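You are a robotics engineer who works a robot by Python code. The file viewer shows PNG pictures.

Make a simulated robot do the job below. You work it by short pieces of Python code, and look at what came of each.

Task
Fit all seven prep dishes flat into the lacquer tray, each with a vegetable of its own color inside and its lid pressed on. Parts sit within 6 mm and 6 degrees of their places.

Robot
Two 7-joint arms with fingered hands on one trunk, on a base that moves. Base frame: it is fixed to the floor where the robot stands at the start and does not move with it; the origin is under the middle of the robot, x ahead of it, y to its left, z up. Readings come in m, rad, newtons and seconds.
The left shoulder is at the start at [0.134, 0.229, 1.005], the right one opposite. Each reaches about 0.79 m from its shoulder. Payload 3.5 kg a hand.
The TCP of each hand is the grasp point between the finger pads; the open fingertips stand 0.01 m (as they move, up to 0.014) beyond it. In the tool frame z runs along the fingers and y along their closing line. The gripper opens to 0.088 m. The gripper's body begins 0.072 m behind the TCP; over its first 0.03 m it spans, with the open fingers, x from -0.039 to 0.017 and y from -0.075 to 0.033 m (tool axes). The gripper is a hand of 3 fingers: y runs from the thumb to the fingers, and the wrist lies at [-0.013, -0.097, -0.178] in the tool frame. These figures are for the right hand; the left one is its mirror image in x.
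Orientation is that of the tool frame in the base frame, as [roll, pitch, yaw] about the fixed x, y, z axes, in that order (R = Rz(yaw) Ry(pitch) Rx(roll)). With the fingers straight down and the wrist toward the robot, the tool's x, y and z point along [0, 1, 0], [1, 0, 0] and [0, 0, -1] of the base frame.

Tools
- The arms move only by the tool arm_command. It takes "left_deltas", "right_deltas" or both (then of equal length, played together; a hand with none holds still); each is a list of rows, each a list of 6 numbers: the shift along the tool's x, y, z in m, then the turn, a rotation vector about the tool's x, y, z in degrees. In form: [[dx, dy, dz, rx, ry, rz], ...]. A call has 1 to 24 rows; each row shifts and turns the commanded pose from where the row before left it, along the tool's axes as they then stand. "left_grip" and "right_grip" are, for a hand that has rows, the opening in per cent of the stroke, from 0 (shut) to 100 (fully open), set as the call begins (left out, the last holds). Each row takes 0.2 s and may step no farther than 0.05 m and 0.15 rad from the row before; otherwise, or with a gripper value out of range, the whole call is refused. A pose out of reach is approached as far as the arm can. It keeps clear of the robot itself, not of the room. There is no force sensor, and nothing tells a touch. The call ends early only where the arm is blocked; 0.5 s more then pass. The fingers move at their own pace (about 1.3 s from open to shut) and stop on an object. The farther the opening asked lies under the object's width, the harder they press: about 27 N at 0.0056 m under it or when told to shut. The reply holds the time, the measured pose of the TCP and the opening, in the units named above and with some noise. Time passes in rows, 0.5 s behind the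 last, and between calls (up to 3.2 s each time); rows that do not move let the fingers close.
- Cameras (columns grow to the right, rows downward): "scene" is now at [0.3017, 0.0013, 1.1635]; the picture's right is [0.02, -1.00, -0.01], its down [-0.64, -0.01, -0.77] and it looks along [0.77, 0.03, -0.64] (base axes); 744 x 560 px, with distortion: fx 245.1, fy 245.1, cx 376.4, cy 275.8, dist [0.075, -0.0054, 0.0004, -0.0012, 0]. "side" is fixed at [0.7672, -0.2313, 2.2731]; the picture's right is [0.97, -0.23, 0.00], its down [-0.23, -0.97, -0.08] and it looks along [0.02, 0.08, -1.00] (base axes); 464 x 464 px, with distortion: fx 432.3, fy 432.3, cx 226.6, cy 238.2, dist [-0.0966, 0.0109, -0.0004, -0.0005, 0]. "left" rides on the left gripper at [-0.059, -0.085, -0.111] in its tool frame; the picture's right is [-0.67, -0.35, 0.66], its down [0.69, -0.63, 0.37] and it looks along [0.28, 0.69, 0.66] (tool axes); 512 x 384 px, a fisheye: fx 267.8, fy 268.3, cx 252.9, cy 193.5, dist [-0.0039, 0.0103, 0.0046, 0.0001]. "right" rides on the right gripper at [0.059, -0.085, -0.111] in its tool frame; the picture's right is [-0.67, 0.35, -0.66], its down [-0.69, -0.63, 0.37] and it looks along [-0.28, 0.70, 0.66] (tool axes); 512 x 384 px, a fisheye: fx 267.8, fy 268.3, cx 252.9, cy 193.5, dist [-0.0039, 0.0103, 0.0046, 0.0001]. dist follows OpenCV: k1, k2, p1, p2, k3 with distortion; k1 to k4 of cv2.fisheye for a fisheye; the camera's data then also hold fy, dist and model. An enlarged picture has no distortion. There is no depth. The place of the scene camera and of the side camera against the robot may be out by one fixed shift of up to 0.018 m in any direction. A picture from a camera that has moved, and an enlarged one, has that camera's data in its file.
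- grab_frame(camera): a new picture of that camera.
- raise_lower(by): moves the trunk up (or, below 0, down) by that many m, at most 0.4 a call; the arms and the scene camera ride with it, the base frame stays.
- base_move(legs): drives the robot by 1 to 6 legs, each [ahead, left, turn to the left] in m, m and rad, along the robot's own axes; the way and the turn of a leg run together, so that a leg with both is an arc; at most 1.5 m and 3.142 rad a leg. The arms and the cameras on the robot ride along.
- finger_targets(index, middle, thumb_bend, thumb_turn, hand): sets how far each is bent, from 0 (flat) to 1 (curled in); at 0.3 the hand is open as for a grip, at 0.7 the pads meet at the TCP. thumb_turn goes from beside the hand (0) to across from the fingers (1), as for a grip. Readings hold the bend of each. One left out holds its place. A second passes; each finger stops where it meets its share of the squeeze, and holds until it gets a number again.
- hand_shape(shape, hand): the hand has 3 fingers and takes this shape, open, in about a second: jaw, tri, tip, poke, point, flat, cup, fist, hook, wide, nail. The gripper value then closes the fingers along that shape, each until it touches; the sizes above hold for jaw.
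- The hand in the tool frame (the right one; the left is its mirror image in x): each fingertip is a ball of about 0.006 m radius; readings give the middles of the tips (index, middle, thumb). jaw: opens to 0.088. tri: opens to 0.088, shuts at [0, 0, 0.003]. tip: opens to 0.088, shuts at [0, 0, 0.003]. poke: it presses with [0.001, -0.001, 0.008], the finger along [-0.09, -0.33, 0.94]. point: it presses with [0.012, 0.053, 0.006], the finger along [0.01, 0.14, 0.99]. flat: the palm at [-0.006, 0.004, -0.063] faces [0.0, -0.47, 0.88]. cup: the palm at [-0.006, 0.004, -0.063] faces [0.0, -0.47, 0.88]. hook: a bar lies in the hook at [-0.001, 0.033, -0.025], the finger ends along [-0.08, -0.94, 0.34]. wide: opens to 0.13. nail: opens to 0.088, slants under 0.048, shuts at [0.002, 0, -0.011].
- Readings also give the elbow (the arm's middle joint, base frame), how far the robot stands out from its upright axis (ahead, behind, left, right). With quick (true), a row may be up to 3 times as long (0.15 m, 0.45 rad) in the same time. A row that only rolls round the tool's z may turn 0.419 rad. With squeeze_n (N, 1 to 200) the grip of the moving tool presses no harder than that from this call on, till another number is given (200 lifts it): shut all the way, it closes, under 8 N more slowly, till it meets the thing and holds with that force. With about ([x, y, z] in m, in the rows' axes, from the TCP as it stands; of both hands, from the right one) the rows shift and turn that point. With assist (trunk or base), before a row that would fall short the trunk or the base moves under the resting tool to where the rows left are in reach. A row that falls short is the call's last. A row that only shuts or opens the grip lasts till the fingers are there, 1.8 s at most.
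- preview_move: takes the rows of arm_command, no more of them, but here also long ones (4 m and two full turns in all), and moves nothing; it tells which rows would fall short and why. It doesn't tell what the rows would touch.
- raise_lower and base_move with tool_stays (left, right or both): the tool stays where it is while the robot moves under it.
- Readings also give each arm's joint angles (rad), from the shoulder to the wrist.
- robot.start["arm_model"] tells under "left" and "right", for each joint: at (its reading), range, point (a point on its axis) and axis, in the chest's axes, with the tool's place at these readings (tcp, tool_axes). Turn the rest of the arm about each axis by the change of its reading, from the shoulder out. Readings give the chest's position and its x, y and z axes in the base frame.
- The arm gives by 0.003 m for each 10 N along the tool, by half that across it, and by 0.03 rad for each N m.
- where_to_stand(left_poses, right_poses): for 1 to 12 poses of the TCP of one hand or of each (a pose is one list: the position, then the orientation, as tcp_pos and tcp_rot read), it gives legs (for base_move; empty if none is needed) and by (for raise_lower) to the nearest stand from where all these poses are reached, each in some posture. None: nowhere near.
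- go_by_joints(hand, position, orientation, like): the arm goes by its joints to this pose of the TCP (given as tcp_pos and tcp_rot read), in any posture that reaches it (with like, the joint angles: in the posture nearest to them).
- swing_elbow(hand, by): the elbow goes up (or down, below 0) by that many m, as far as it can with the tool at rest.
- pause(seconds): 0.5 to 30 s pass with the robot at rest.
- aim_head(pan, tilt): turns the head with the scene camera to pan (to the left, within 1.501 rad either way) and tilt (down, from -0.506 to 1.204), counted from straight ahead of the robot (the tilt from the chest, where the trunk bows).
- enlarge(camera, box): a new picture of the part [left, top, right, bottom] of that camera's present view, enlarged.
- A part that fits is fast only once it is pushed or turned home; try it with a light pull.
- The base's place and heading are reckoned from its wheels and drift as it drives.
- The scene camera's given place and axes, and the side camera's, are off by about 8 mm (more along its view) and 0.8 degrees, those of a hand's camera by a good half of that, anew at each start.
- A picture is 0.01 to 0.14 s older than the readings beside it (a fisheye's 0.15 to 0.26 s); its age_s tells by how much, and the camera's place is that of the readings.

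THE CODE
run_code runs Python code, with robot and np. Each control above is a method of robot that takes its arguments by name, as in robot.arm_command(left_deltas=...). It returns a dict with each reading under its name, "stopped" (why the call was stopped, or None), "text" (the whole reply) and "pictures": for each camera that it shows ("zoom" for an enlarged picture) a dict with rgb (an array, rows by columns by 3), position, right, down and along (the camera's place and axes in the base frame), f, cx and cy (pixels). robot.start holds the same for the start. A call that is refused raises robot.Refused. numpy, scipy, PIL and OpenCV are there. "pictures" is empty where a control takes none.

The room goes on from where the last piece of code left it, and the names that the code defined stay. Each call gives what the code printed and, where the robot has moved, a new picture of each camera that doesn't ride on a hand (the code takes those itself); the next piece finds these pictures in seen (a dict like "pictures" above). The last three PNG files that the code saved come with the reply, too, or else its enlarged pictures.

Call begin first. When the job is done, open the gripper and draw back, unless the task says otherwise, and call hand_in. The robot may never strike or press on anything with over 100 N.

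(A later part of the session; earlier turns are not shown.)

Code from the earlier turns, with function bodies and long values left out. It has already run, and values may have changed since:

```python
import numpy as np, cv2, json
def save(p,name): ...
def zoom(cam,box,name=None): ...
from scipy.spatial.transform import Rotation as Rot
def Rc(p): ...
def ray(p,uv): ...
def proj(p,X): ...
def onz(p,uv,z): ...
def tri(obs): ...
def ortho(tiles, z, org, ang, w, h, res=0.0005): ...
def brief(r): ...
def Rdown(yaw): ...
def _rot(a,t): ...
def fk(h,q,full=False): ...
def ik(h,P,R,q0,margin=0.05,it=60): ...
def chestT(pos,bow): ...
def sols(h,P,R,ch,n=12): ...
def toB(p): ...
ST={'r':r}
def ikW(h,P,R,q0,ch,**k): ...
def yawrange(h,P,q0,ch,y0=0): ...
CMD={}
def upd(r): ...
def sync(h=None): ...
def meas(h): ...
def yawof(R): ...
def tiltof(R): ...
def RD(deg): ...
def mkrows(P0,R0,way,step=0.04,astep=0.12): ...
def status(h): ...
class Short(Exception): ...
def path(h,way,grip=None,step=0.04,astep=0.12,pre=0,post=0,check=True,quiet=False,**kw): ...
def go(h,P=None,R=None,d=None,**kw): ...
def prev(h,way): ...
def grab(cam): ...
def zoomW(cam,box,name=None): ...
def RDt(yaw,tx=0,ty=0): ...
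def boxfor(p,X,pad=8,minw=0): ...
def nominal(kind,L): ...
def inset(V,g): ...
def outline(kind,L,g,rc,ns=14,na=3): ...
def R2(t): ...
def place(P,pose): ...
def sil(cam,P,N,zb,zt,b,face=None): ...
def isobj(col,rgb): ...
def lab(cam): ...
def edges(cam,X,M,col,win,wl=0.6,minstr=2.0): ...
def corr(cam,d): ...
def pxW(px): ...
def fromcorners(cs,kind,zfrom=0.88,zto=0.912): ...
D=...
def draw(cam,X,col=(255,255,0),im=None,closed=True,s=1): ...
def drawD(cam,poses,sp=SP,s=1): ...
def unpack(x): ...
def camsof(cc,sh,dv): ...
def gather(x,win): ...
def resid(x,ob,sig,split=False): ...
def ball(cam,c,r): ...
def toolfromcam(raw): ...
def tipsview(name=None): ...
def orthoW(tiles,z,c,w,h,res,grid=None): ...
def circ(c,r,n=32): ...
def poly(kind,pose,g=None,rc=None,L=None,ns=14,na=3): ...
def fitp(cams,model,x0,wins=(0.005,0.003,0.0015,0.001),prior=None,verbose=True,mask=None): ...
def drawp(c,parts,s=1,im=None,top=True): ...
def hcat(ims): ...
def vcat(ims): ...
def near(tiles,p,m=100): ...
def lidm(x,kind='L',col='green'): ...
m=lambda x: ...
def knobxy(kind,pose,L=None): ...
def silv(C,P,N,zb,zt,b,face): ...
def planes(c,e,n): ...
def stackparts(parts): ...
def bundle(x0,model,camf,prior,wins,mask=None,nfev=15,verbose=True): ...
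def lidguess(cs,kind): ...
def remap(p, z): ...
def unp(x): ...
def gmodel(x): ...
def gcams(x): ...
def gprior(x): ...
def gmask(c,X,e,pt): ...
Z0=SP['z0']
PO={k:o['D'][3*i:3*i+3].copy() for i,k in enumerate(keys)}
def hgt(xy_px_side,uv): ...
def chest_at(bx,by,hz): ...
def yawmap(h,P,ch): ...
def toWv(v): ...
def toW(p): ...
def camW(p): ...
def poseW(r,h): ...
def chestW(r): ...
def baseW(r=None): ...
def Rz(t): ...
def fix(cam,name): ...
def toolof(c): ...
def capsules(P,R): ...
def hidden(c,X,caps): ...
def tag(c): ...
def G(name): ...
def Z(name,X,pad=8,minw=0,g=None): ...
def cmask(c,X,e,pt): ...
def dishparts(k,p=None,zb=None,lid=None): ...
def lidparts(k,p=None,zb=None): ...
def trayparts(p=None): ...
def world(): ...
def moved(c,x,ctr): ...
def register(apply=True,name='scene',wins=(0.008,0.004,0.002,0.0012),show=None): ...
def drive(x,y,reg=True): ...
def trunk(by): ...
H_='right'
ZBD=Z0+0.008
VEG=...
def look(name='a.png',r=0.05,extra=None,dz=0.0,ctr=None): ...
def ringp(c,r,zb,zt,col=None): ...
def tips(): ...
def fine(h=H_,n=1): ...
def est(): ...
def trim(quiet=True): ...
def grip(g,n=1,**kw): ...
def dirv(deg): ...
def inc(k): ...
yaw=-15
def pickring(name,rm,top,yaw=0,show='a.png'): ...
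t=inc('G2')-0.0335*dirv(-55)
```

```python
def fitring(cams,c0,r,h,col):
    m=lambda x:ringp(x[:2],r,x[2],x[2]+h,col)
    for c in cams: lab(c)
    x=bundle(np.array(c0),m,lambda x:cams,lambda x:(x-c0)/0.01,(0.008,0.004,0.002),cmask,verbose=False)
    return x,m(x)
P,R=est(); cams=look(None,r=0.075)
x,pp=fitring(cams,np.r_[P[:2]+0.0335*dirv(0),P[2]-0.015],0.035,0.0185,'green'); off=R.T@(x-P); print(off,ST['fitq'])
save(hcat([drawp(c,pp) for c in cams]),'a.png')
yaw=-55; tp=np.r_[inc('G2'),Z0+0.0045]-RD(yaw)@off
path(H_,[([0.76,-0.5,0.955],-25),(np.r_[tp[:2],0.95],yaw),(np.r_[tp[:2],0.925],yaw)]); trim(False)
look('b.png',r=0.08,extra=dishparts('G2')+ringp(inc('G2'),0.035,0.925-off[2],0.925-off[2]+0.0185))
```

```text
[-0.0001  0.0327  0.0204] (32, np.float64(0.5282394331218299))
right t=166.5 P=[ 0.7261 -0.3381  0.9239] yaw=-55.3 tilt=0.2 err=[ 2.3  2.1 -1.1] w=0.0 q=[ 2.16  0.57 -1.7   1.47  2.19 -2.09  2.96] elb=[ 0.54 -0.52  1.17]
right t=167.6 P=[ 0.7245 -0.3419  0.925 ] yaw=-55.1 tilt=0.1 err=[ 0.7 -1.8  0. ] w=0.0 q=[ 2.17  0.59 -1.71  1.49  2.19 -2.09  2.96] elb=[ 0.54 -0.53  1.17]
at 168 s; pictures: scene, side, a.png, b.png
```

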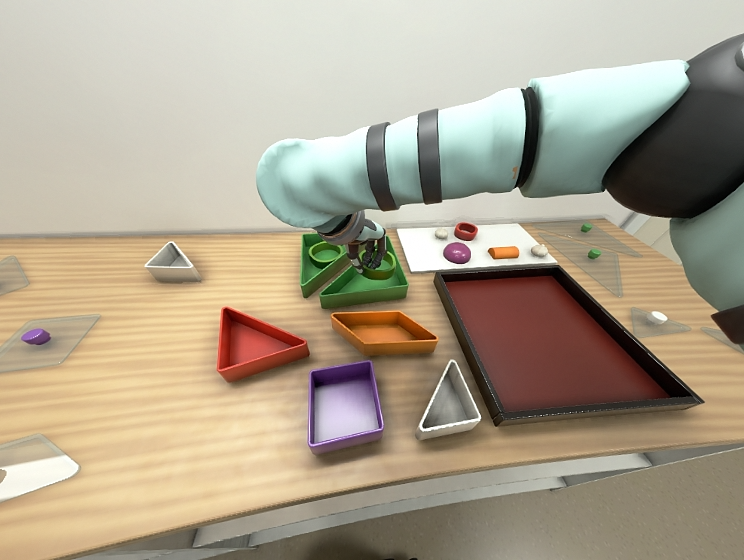

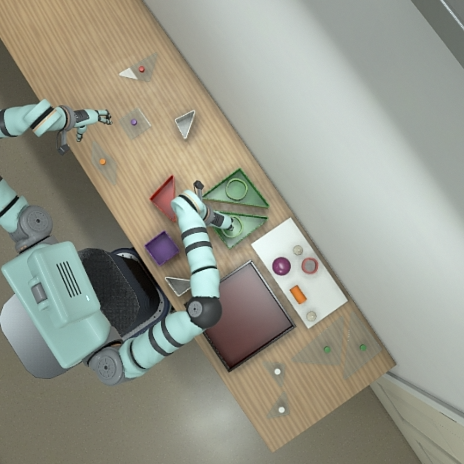

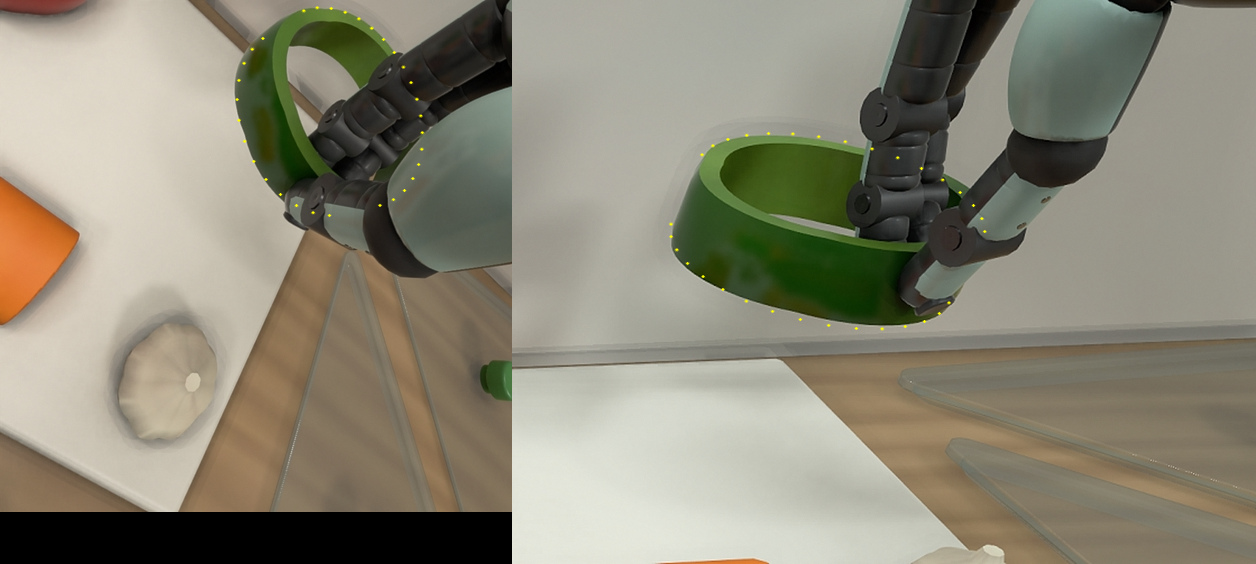

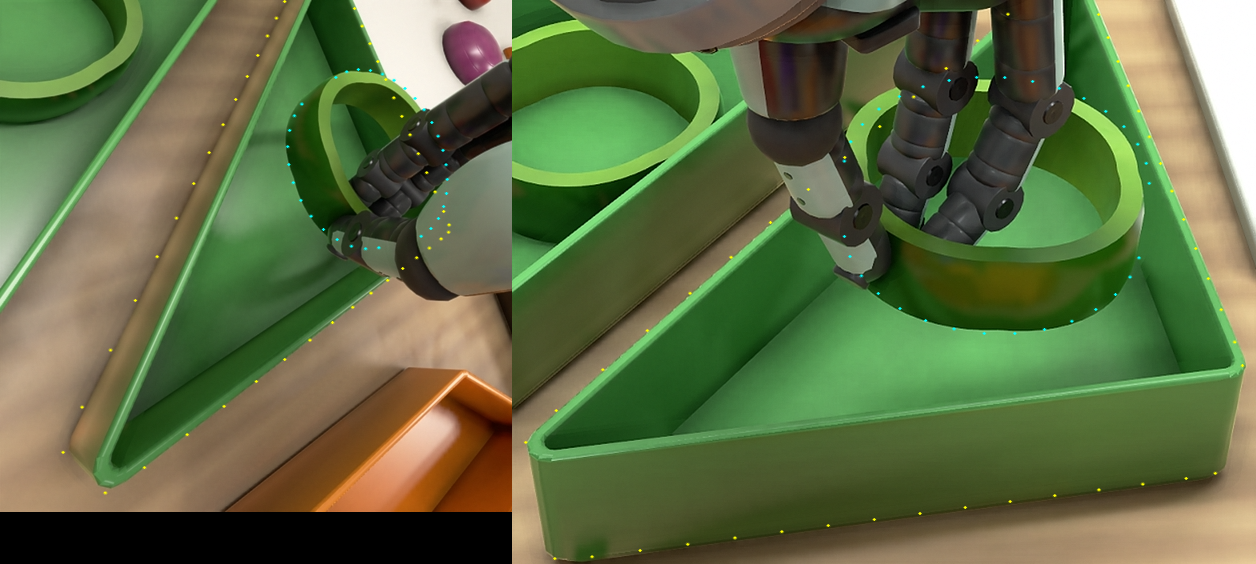

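```python
def handoff(ps=None,show=None,wins=(0.005,0.003,0.0015),sig=(0.004,0.004,0.005,0.004,0.002,0.002)):
    g=G('right'); lab(g); ps=ps or world(); P,R=toolof(g)
    x=bundle(np.zeros(6),lambda x:ps,lambda x:[moved(g,x,P)],lambda x:x/np.array(sig),wins,cmask,verbose=False)
    sd=np.sqrt(np.diag(ST['cov']))
    print('hand off (x,y,yaw,z,rx,ry)',(x*1000).round(1),'sd',(sd*1000).round(1),'n=%d med=%.2f'%ST['fitq'],' cam-read',((P-meas(H_)[0])*1000).round(1))
    if show: save(drawp(moved(g,x,P),ps,2),show)
    return x
handoff(show='a.png')
go(H_,np.r_[tp[:2],Z0+0.0045+0.018],step=0.01)
handoff()
grip(18,3)
look('b.png',r=0.08)
go(H_,d=[0,0,0.07],step=0.015)
handoff()
```

```text
hand off (x,y,yaw,z,rx,ry) [-0.4  1.4 -1.7  0.1 -2.3  0.6] sd [0.2 0.3 1.4 0.2 0.8 1.5] n=123 med=0.29  cam-read [-0.3  0.7 -0.9]
right t=168.9 P=[ 0.723  -0.3412  0.8865] yaw=-55.1 tilt=0.1 err=[-0.8 -1.   0.6] w=0.0 q=[ 2.1   0.56 -1.73  1.5   2.12 -2.03  2.98] elb=[ 0.55 -0.52  1.15]
hand off (x,y,yaw,z,rx,ry) [-0.2  0.8 -2.8 -1.5 -1.6  0.8] sd [0.3 0.3 1.6 0.2 0.8 1.4] n=108 med=0.46  cam-read [ 0.8 -0.4  2.3]
grip 18 w 0.0139 tips [[0.0047, 0.0142, 0.003], [-0.0092, 0.0141, 0.0036], [0.0004, -0.0146, 0.0028]]
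right t=172.1 P=[ 0.7249 -0.3406  0.9574] yaw=-55.1 tilt=0.1 err=[ 1.1 -0.4  1.5] w=0.0139 q=[ 2.23  0.59 -1.74  1.46  2.26 -2.08  2.92] elb=[ 0.53 -0.53  1.2 ]
hand off (x,y,yaw,z,rx,ry) [-0.3 -0.5 -0.5 -1.  -1.1  0.2] sd [0.2 0.2 1.3 0.3 0.9 1.6] n=133 med=0.22  cam-read [-1.5  0.3  0.2]
at 172 s; pictures: scene, side, a.png, b.png
```

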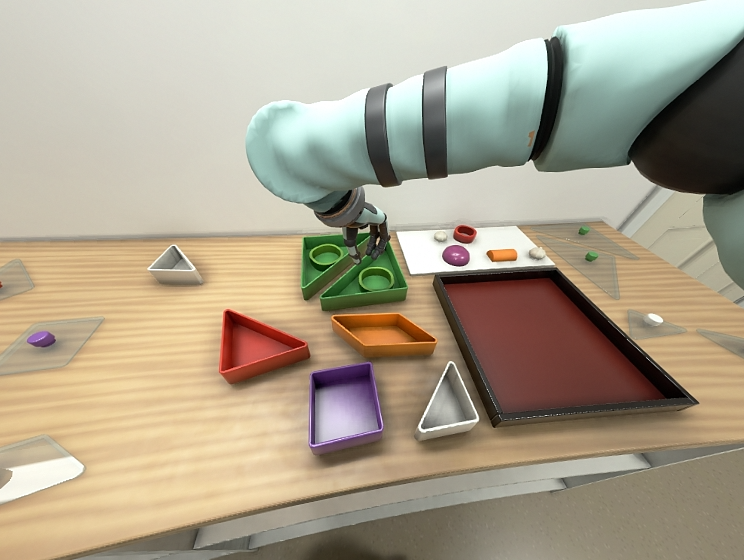

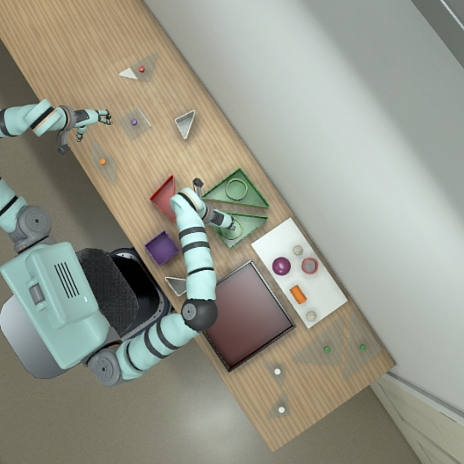

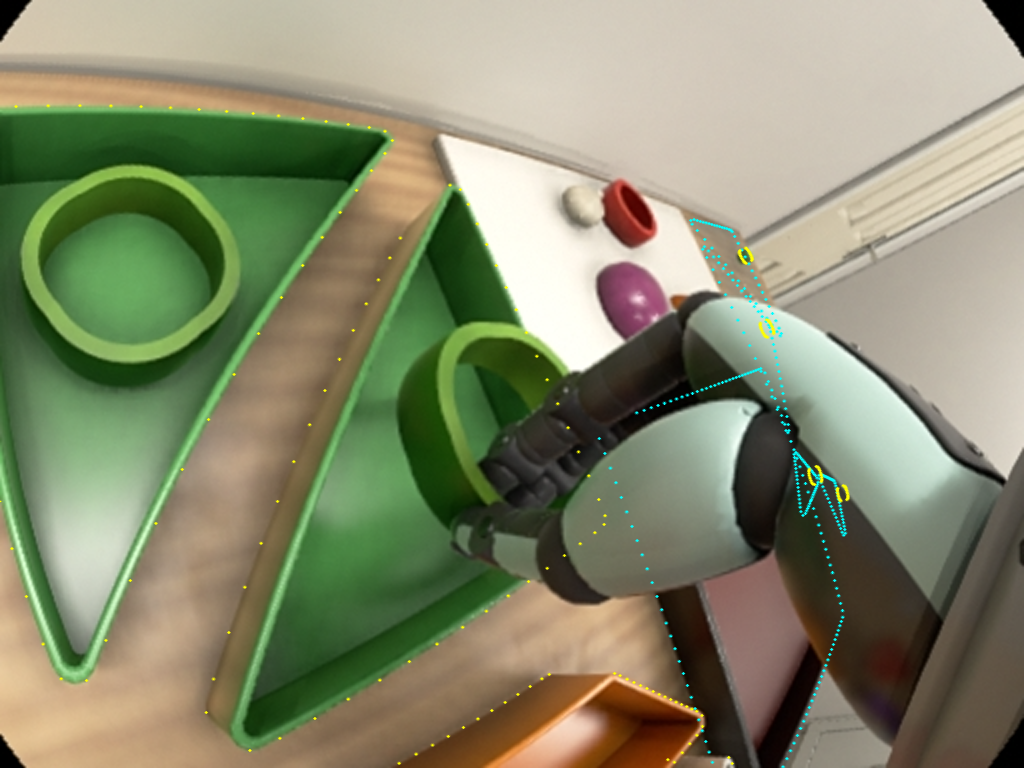

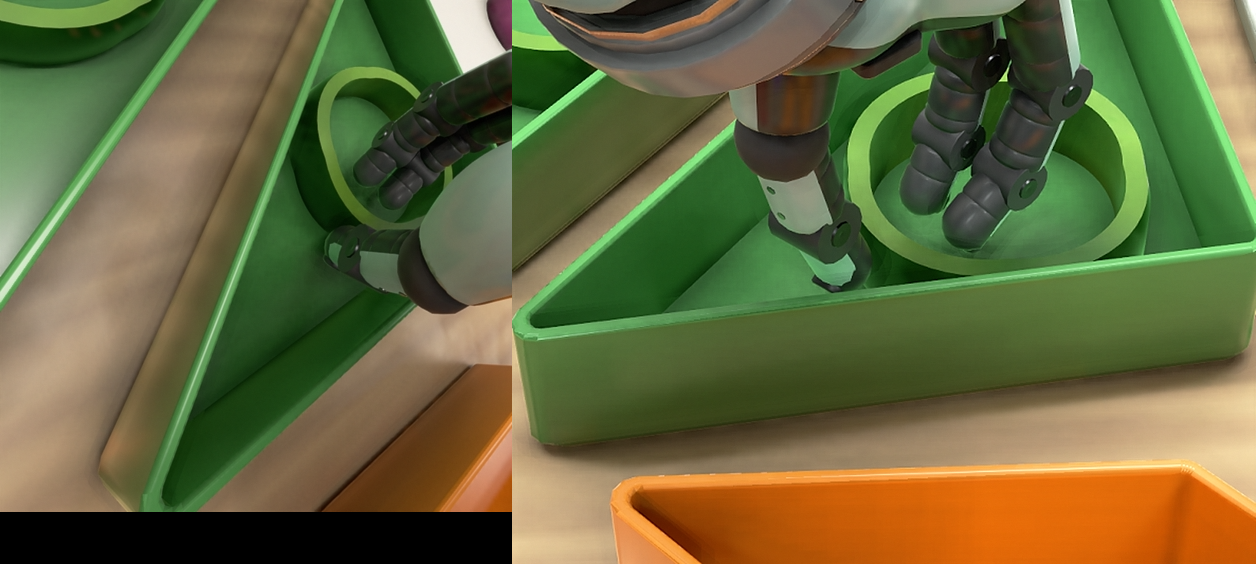

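```python
t=inc('R')-0.024*dirv(75)
print(prev(H_,[([0.78,-0.5,0.96],-20),([0.857,-0.607,0.95],0),([0.857,-0.607,0.885],0),([0.857,-0.607,0.95],0),(np.r_[t,0.95],75),(np.r_[t,0.88],75)]))
go(H_,[0.78,-0.5,0.96],-20,quiet=True)
pickring('red',0.024,Z0+0.0265,show=None)
P,R=est(); cams=look(None,r=0.06)
x,pp=fitring(cams,np.r_[P[:2]+0.024*dirv(0),P[2]-0.015],0.0255,0.0185,'red'); off=R.T@(x-P); print(off,ST['fitq'])
save(hcat([drawp(c,pp) for c in cams]),'a.png')
yaw=75; tp=np.r_[inc('R'),Z0+0.0045]-RD(yaw)@off
path(H_,[(np.r_[tp[:2],0.955],yaw),(np.r_[tp[:2],0.922],yaw)]); trim(False)
look('b.png',r=0.07,extra=dishparts('R')+ringp(inc('R'),0.0255,0.922-off[2],0.922-off[2]+0.0185))
handoff()
```

```text
every row is in reach
right fingertips at the last pose, as now bent (base frame): [[0.629, 0.05, 0.879], [0.643, 0.051, 0.878], [0.637, 0.022, 0.879]]
right t=176.2 P=[ 0.8575 -0.6074  0.9087] yaw=0.0 tilt=0.4 err=[ 0.5 -1.4  1.8] w=0.0235 q=[ 1.61  1.16 -1.23  1.25  1.65 -1.18  0.86] elb=[ 0.49 -0.72  1.09]
right t=177.7 P=[ 0.8585 -0.6063  0.8868] yaw=0.0 tilt=0.2 err=[ 1.5 -0.3  1.4] w=0.0235 q=[ 1.57  1.14 -1.23  1.24  1.61 -1.13  0.86] elb=[ 0.49 -0.72  1.08]
grip 0 w 0.0047 tips [[0.0057, 0.0047, 0.0029], [-0.009, 0.0068, 0.0032], [-0.0002, -0.0084, 0.0019]]
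right t=181.5 P=[ 0.8555 -0.6056  0.9516] yaw=0.0 tilt=0.2 err=[-1.5  0.4  1.6] w=0.0046 q=[ 1.67  1.17 -1.2   1.23  1.71 -1.28  0.87] elb=[ 0.49 -0.72  1.1 ]
[0.0003 0.0213 0.018 ] (29, np.float64(0.24887221947496319))
right t=185.4 P=[ 0.6111 -0.1867  0.9224] yaw=75.1 tilt=0.3 err=[ 1.6 -1.   0.4] w=0.0043 q=[ 1.77  0.62 -1.19  1.78  1.78 -1.2   0.59] elb=[ 0.56 -0.57  1.08]
right t=185.9 P=[ 0.6088 -0.1868  0.9233] yaw=75.2 tilt=0.4 err=[-0.7 -1.1  1.3] w=0.0044 q=[ 1.77  0.63 -1.19  1.78  1.79 -1.19  0.59] elb=[ 0.55 -0.57  1.08]
hand off (x,y,yaw,z,rx,ry) [-0.4  3.4 -2.1 -1.  -0.5 -1.1] sd [0.3 0.3 1.  0.5 1.4 1.4] n=245 med=0.50  cam-read [ 1.2  1.7 -1. ]
at 186 s; pictures: scene, side, a.png, b.png
```

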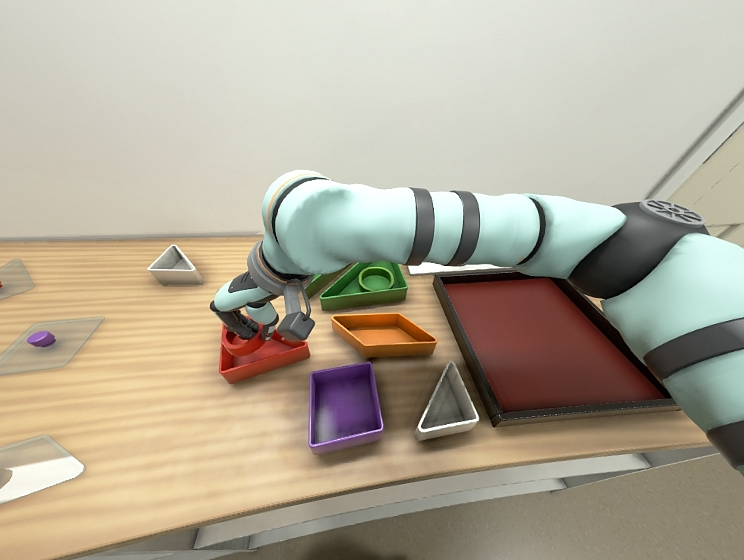

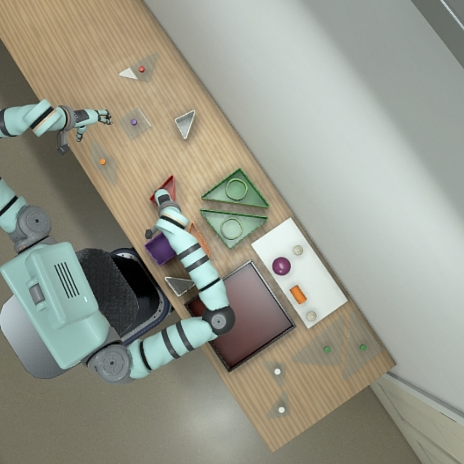

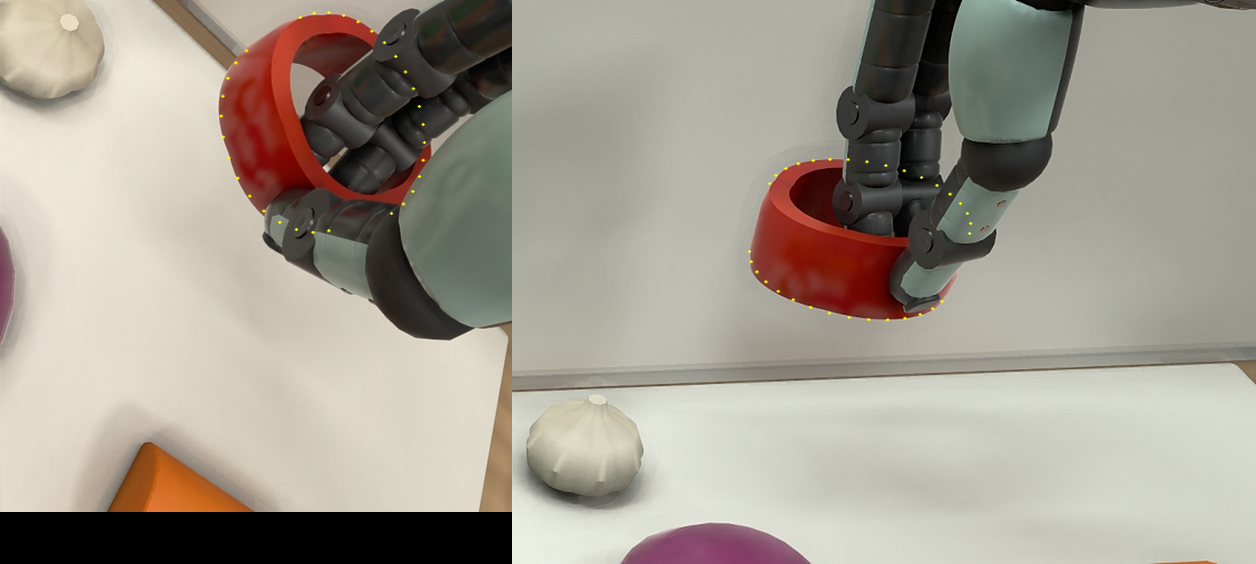

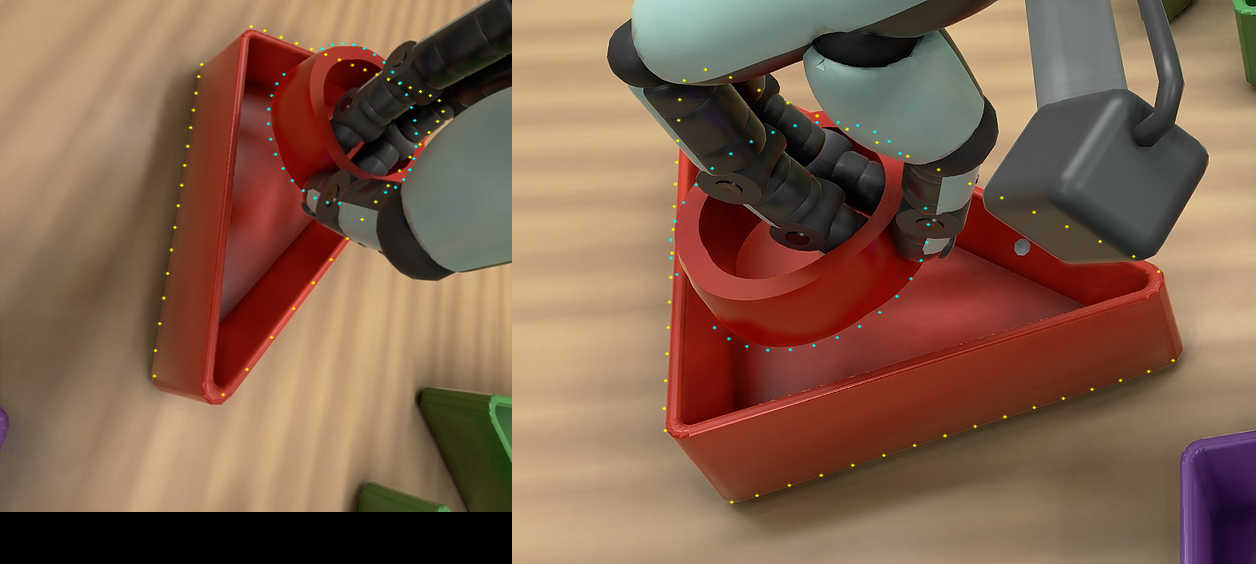

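```python
for i in range(5):
    upd(robot.pause(seconds=2.0))
    x=handoff(dishparts('R')+dishparts('G1')+dishparts('G2')+dishparts('W2'))
    g=G('right'); P,R=toolof(g)
    print('    true',(P+x[[0,1,3]]).round(4),'cam',P.round(4),'read',meas(H_)[0].round(4),'cmd',CMD[H_][0].round(4))
register(False)
cams=look(None,r=0.07); P,R=est()
x,pp=fitring(cams[1:],np.r_[inc('R'),P[2]-off[2]],0.0255,0.0185,'red'); print(x,inc('R'),ST['fitq'])
handoff(show='a.png')
```

```text
hand off (x,y,yaw,z,rx,ry) [-0.2  0.5  0.2 -0.3 -0.   0. ] sd [0.4 0.5 4.5 0.7 2.  2. ] n=19 med=0.06  cam-read [ 1.3  1.7 -0.9]
    true [ 0.6098 -0.1846  0.9219] cam [ 0.61   -0.1851  0.9223] read [ 0.6087 -0.1867  0.9232] cmd [ 0.6095 -0.1857  0.922 ]
hand off (x,y,yaw,z,rx,ry) [-0.3  0.4  0.  -0.2 -0.   0. ] sd [0.4 0.5 4.6 0.7 2.  2. ] n=21 med=0.07  cam-read [ 1.3  1.7 -0.9]
    true [ 0.6097 -0.1846  0.922 ] cam [ 0.61   -0.1851  0.9223] read [ 0.6087 -0.1867  0.9232] cmd [ 0.6095 -0.1857  0.922 ]
hand off (x,y,yaw,z,rx,ry) [-0.2  0.5 -0.  -0.2  0.   0. ] sd [0.4 0.5 4.5 0.7 2.  2. ] n=21 med=0.09  cam-read [ 1.3  1.7 -0.9]
    true [ 0.6098 -0.1846  0.9221] cam [ 0.61   -0.1851  0.9223] read [ 0.6087 -0.1867  0.9232] cmd [ 0.6095 -0.1857  0.922 ]
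hand off (x,y,yaw,z,rx,ry) [-0.2  0.5 -0.1 -0.2  0.   0. ] sd [0.4 0.5 4.5 0.7 2.  2. ] n=20 med=0.07  cam-read [ 1.3  1.7 -0.9]
    true [ 0.6098 -0.1846  0.922 ] cam [ 0.61   -0.1851  0.9223] read [ 0.6087 -0.1867  0.9232] cmd [ 0.6095 -0.1857  0.922 ]
hand off (x,y,yaw,z,rx,ry) [-0.2  0.5 -0.  -0.3  0.   0. ] sd [0.4 0.5 4.5 0.7 2.  2. ] n=19 med=0.06  cam-read [ 1.3  1.7 -0.9]
    true [ 0.6098 -0.1846  0.922 ] cam [ 0.61   -0.1851  0.9223] read [ 0.6087 -0.1867  0.9232] cmd [ 0.6095 -0.1857  0.922 ]
register scene d(mm,mrad)= [-0.2  0.2  0.4  0.1 -0.9 -0.6] n=982 med=0.19
[ 0.6217 -0.1656  0.9095] [ 0.6147 -0.165 ] (8, np.float64(0.9277063231323546))
hand off (x,y,yaw,z,rx,ry) [-0.6  2.3 -2.  -0.7 -0.1 -0.9] sd [0.3 0.3 1.  0.5 1.4 1.4] n=243 med=0.47  cam-read [ 1.3  1.7 -0.9]
at 196 s; pictures: scene, side, a.png
```

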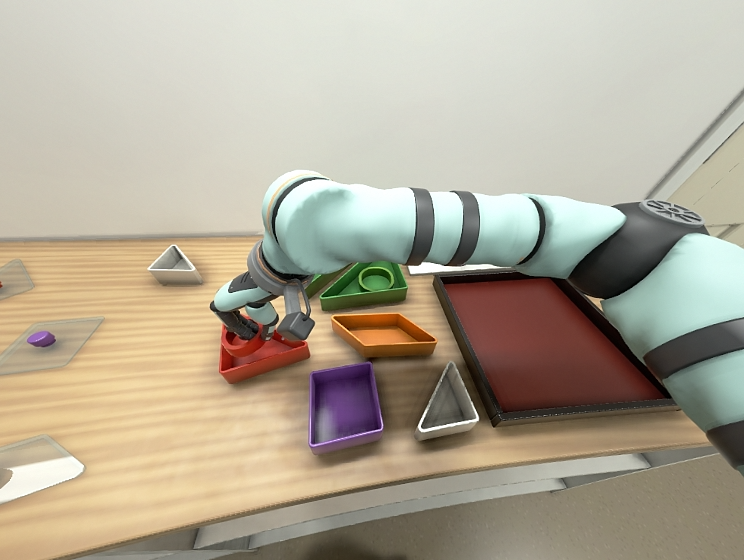

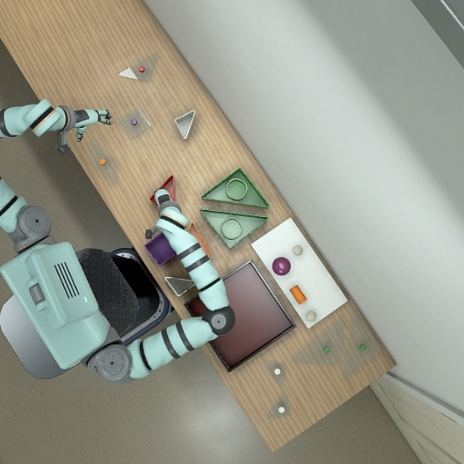

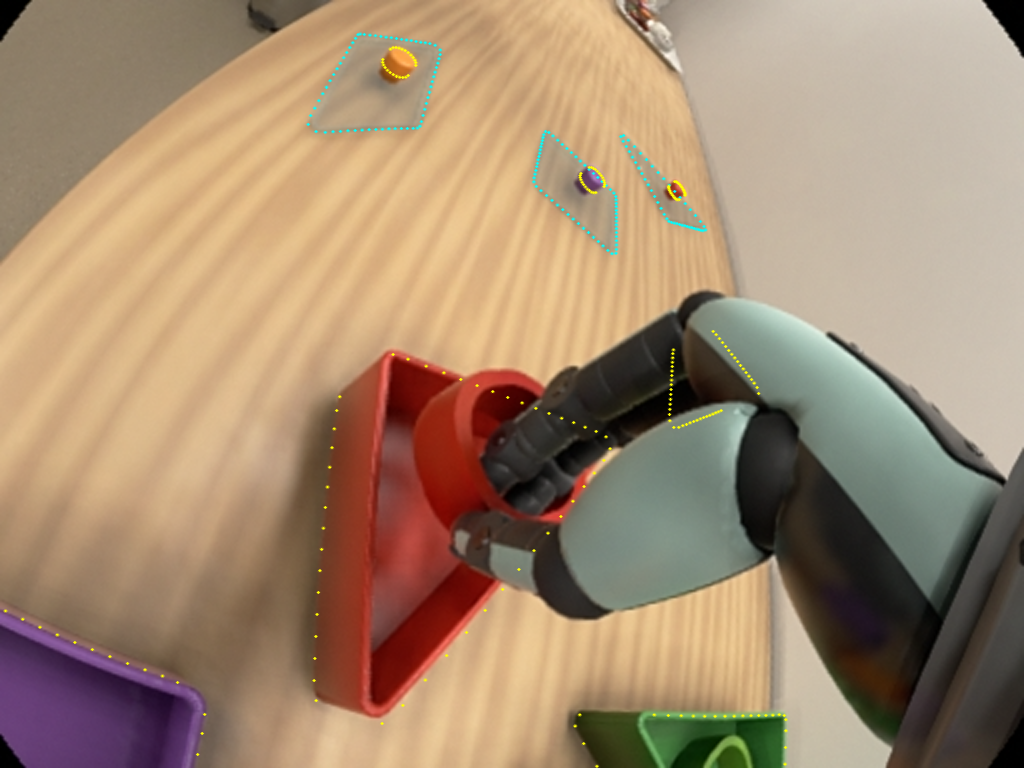

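```python
go(H_,np.r_[tp[:2],Z0+0.0045+0.017],step=0.008)
grip(16,3)
look('a.png',r=0.07)
go(H_,d=[0,0,0.075],step=0.015)
on=np.array(VEG['onion'])
print(prev(H_,[(np.r_[on,0.955],0),(np.r_[on,0.882],0),(np.r_[on,0.955],0),(np.r_[PO['Q'][:2],0.95],48),(np.r_[PO['Q'][:2],0.88],48)]))
path(H_,[(np.r_[on+[0,0.001],0.955],0),(np.r_[on+[0,0.001],0.908],0)],grip=85); trim(False)
look('b.png',r=0.07,extra=ringp(on,0.0295,ZBD,ZBD+0.003)); print(tips())
```

```text
right t=197.3 P=[ 0.6095 -0.1879  0.885 ] yaw=75.2 tilt=0.4 err=[-0.  -2.2  0.1] w=0.0045 q=[ 1.7   0.61 -1.22  1.79  1.69 -1.14  0.58] elb=[ 0.55 -0.57  1.06]
grip 16 w 0.0153 tips [[0.0064, 0.0125, 0.0026], [-0.0078, 0.0133, 0.0035], [0.0004, -0.014, 0.0023]]
right t=200.3 P=[ 0.6092 -0.1875  0.9609] yaw=75.0 tilt=0.4 err=[-0.3 -1.8  1. ] w=0.0153 q=[ 1.84  0.65 -1.16  1.76  1.89 -1.24  0.59] elb=[ 0.55 -0.57  1.1 ]
every row is in reach
right fingertips at the last pose, as now bent (base frame): [[0.59, -0.08, 0.878], [0.604, -0.085, 0.878], [0.586, -0.107, 0.879]]
right t=204.0 P=[ 0.8011 -0.5557  0.9098] yaw=0.3 tilt=0.3 err=[-2.9 -0.2  1.8] w=0.0735 q=[ 1.62  1.25 -1.26  1.6   1.56 -1.24  1.19] elb=[ 0.47 -0.74  1.1 ]
right t=204.5 P=[ 0.8045 -0.5565  0.9062] yaw=-0.4 tilt=0.4 err=[ 0.5 -1.  -1.8] w=0.0735 q=[ 1.62  1.24 -1.26  1.59  1.56 -1.24  1.2 ] elb=[ 0.47 -0.74  1.1 ]
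[[ 0.8474 -0.5518  0.9035]
 [ 0.8476 -0.5658  0.9021]
 [ 0.7605 -0.5566  0.9042]]
at 205 s; pictures: scene, side, a.png, b.png
```

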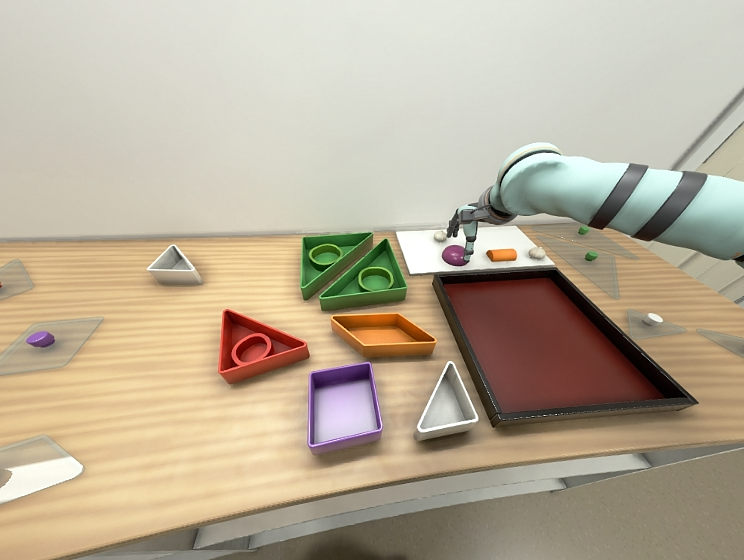

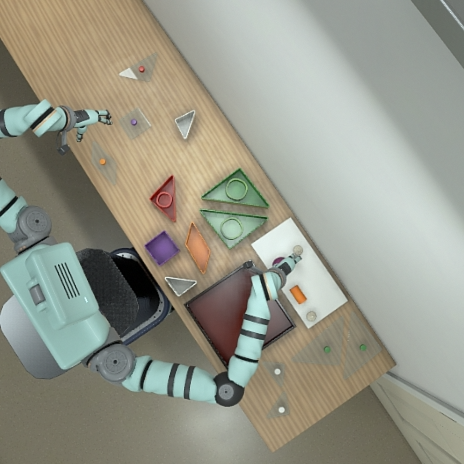

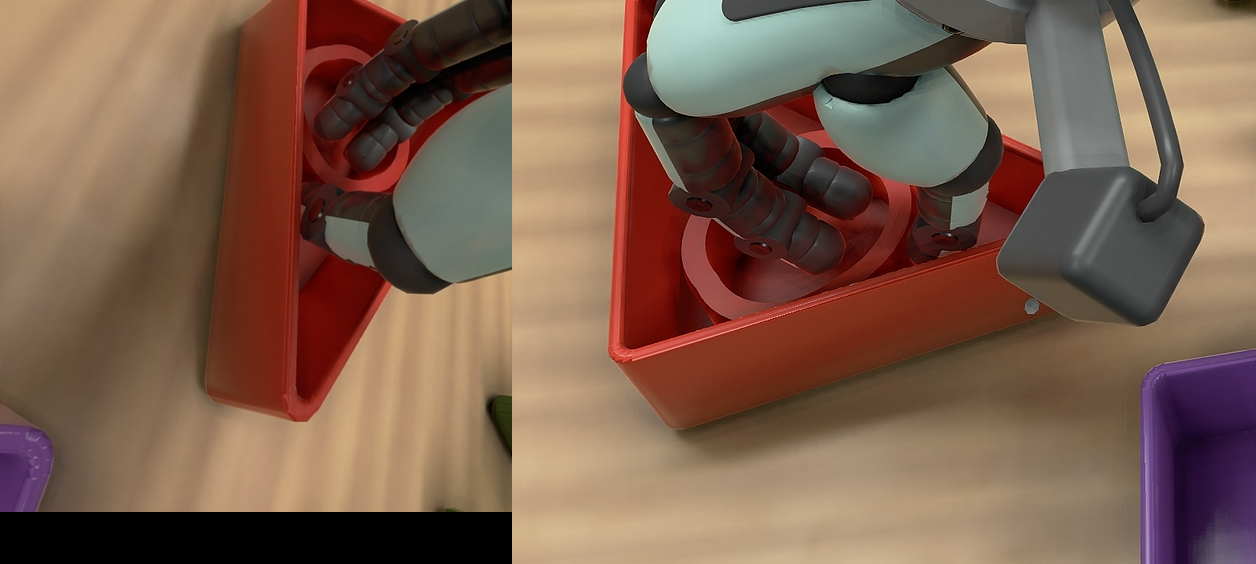

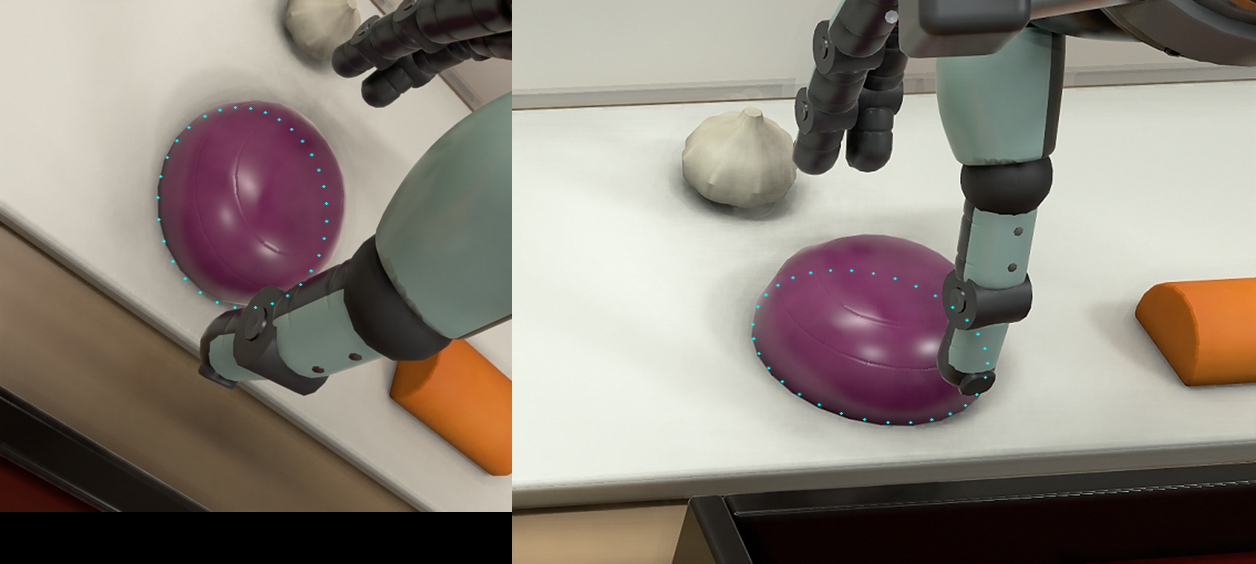

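```python
def trim(quiet=True,gain=0.5):
    tgt=CMD[H_]; P,R=est()
    CMD[H_]=(tgt[0]+gain*(P-tgt[0]),tgt[1]@Rot.from_rotvec(gain*Rot.from_matrix(tgt[1].T@R).as_rotvec()).as_matrix())
    path(H_,[tgt],quiet=quiet)
go(H_,np.r_[on+[0,0.001],ZBD+0.012],step=0.008,grip=80)
grip(0,3,squeeze_n=8)
look('a.png',r=0.06)
go(H_,d=[0,0,0.02],step=0.008); go(H_,np.r_[on,0.95],step=0.02)
look('b.png',r=0.06)
```

```text
right t=205.6 P=[ 0.8044 -0.5557  0.8811] yaw=-0.4 tilt=0.4 err=[ 0.4 -0.2 -2.3] w=0.0716 q=[ 1.6   1.24 -1.31  1.6   1.5  -1.18  1.22] elb=[ 0.47 -0.74  1.09]
grip 0 w 0.051 tips [[0.0049, 0.0296, 0.0036], [-0.0095, 0.0315, 0.0025], [-0.0002, -0.0338, 0.0021]]
right t=208.5 P=[ 0.8037 -0.557   0.9011] yaw=-0.4 tilt=0.3 err=[-0.3 -1.5 -2.3] w=0.0519 q=[ 1.63  1.25 -1.3   1.6   1.55 -1.23  1.21] elb=[ 0.47 -0.74  1.1 ]
right t=209.6 P=[ 0.8073 -0.5582  0.9471] yaw=-0.3 tilt=0.3 err=[ 3.3 -1.7 -2.9] w=0.0513 q=[ 1.71  1.26 -1.27  1.57  1.66 -1.33  1.18] elb=[ 0.47 -0.73  1.12]
at 210 s; pictures: scene, side, a.png, b.png
```

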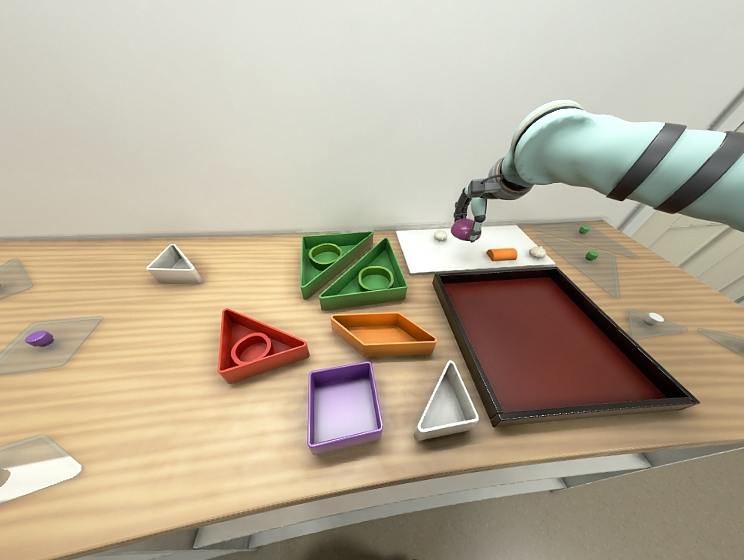

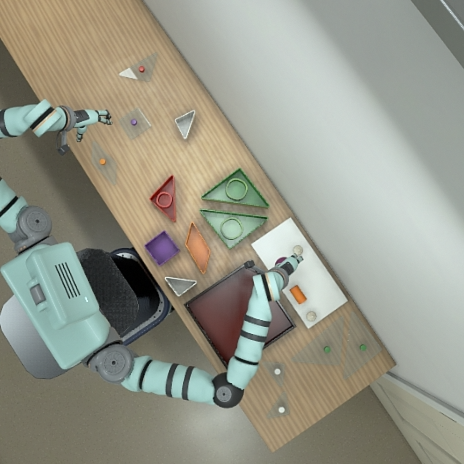

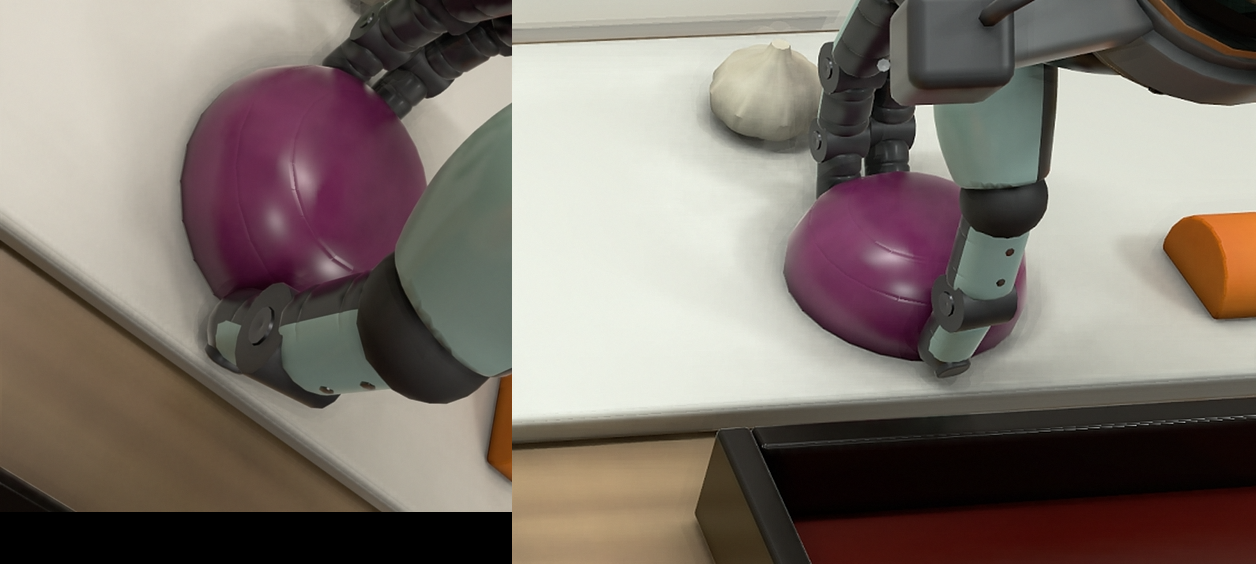

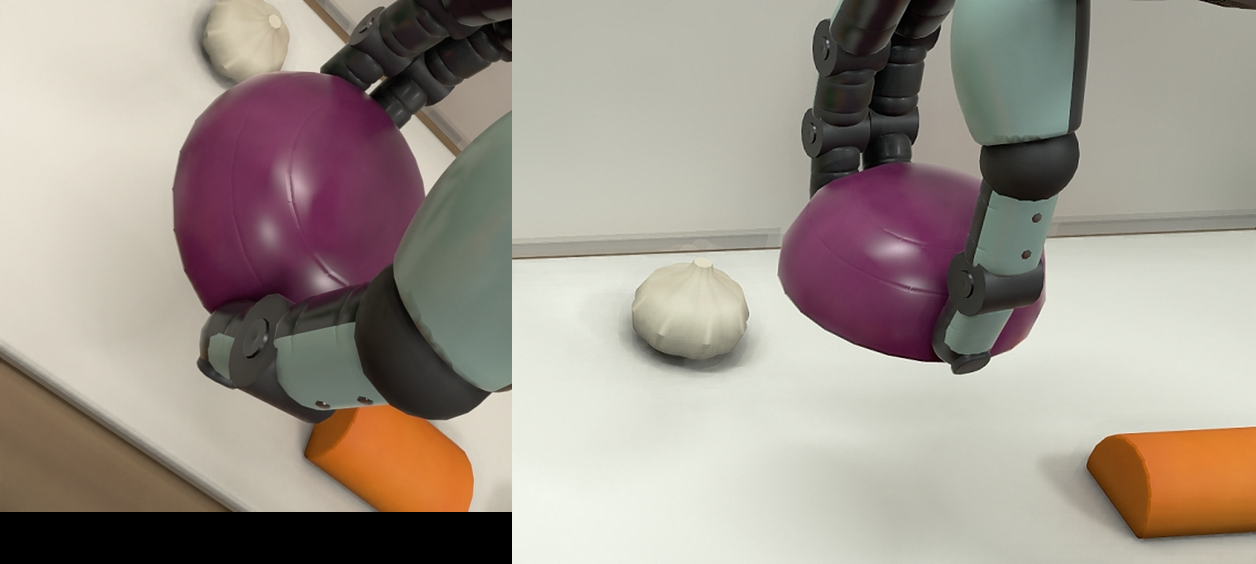

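```python
drive(0.07,-0.22)
yaw=np.degrees(PO['Q'][2])+45; t=PO['Q'][:2]+0.0015*dirv(yaw)+0.001*dirv(yaw+90)
path(H_,[(np.r_[t,0.95],yaw),(np.r_[t,0.917],yaw)]); trim(False); upd(robot.pause(seconds=0.5))
x=handoff(dishparts('Q'))
look('a.png',r=0.07,extra=dishparts('Q'))
```

```text
register scene d(mm,mrad)= [-1.6  0.6 -1.   0.1 -0.8 -0.1] n=1649 med=0.32
base [ 0.0686 -0.2182  0.0052]
right t=214.1 P=[ 0.5268 -0.2917  0.9138] yaw=47.8 tilt=0.0 err=[ 5.2  1.9 -3.2] w=0.0515 q=[ 1.64  1.2  -1.18  2.29  1.6  -1.22  1.08] elb=[ 0.4  -0.65  1.1 ]
right t=214.8 P=[ 0.5239 -0.2948  0.9151] yaw=48.2 tilt=0.1 err=[ 2.3 -1.2 -1.9] w=0.0515 q=[ 1.64  1.22 -1.18  2.29  1.61 -1.21  1.06] elb=[ 0.4  -0.65  1.1 ]
hand off (x,y,yaw,z,rx,ry) [-2.3 -0.3 -0.1 -0.3  0.   0. ] sd [0.5 0.3 4.6 0.8 2.  2. ] n=24 med=0.06  cam-read [ 0.1  2.  -0.6]
at 215 s; pictures: scene, side, a.png
```

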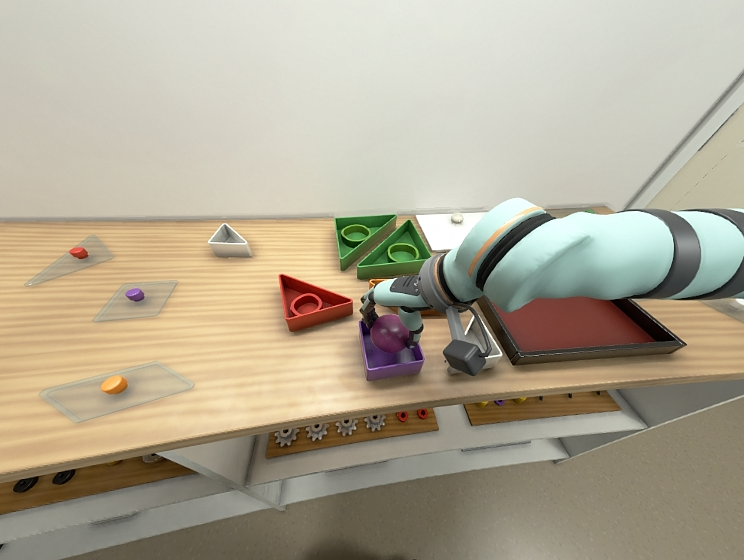

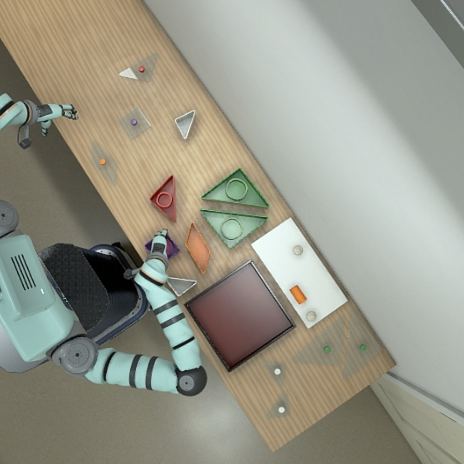

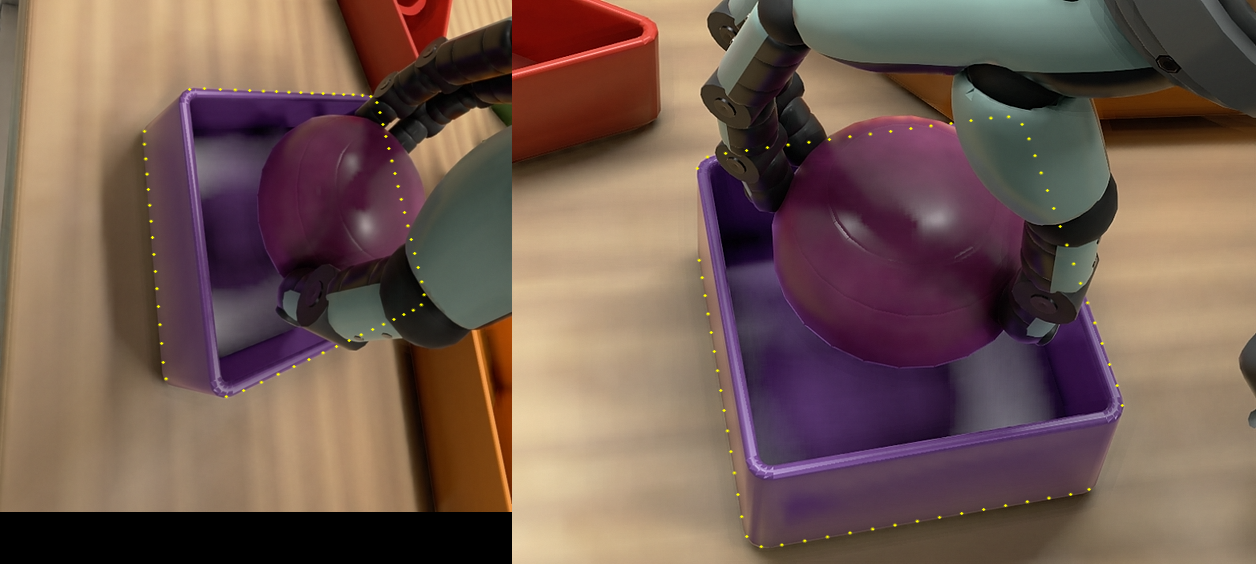

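```python
go(H_,np.r_[t,Z0+0.0205],step=0.007)
look('a.png',r=0.07,extra=dishparts('Q'))
grip(68,4)
look('b.png',r=0.07,extra=dishparts('Q'))
go(H_,d=[0,0,0.03],step=0.006); go(H_,d=[0,0,0.045],step=0.02)
look('c.png',r=0.07,extra=dishparts('Q'),ctr=np.r_[PO['Q'][:2],0.89])
```

```text
right t=216.7 P=[ 0.5243 -0.2943  0.8841] yaw=48.2 tilt=0.1 err=[ 2.7 -0.7  0.2] w=0.0515 q=[ 1.59  1.2  -1.23  2.3   1.49 -1.16  1.08] elb=[ 0.4  -0.66  1.08]
grip 68 w 0.0599 tips [[0.0049, 0.0349, 0.0032], [-0.0103, 0.0355, 0.0037], [-0.0003, -0.0355, 0.0032]]
right t=220.2 P=[ 0.5253 -0.2942  0.9111] yaw=48.2 tilt=0.1 err=[ 3.7 -0.6 -2.8] w=0.0611 q=[ 1.66  1.22 -1.2   2.29  1.6  -1.19  1.06] elb=[ 0.4  -0.66  1.1 ]
right t=221.2 P=[ 0.5224 -0.295   0.958 ] yaw=48.2 tilt=0.1 err=[ 0.8 -1.3 -0.9] w=0.0611 q=[ 1.76  1.25 -1.16  2.27  1.78 -1.24  1.04] elb=[ 0.4  -0.66  1.13]
at 221 s; pictures: scene, side, a.png, b.png, c.png
```

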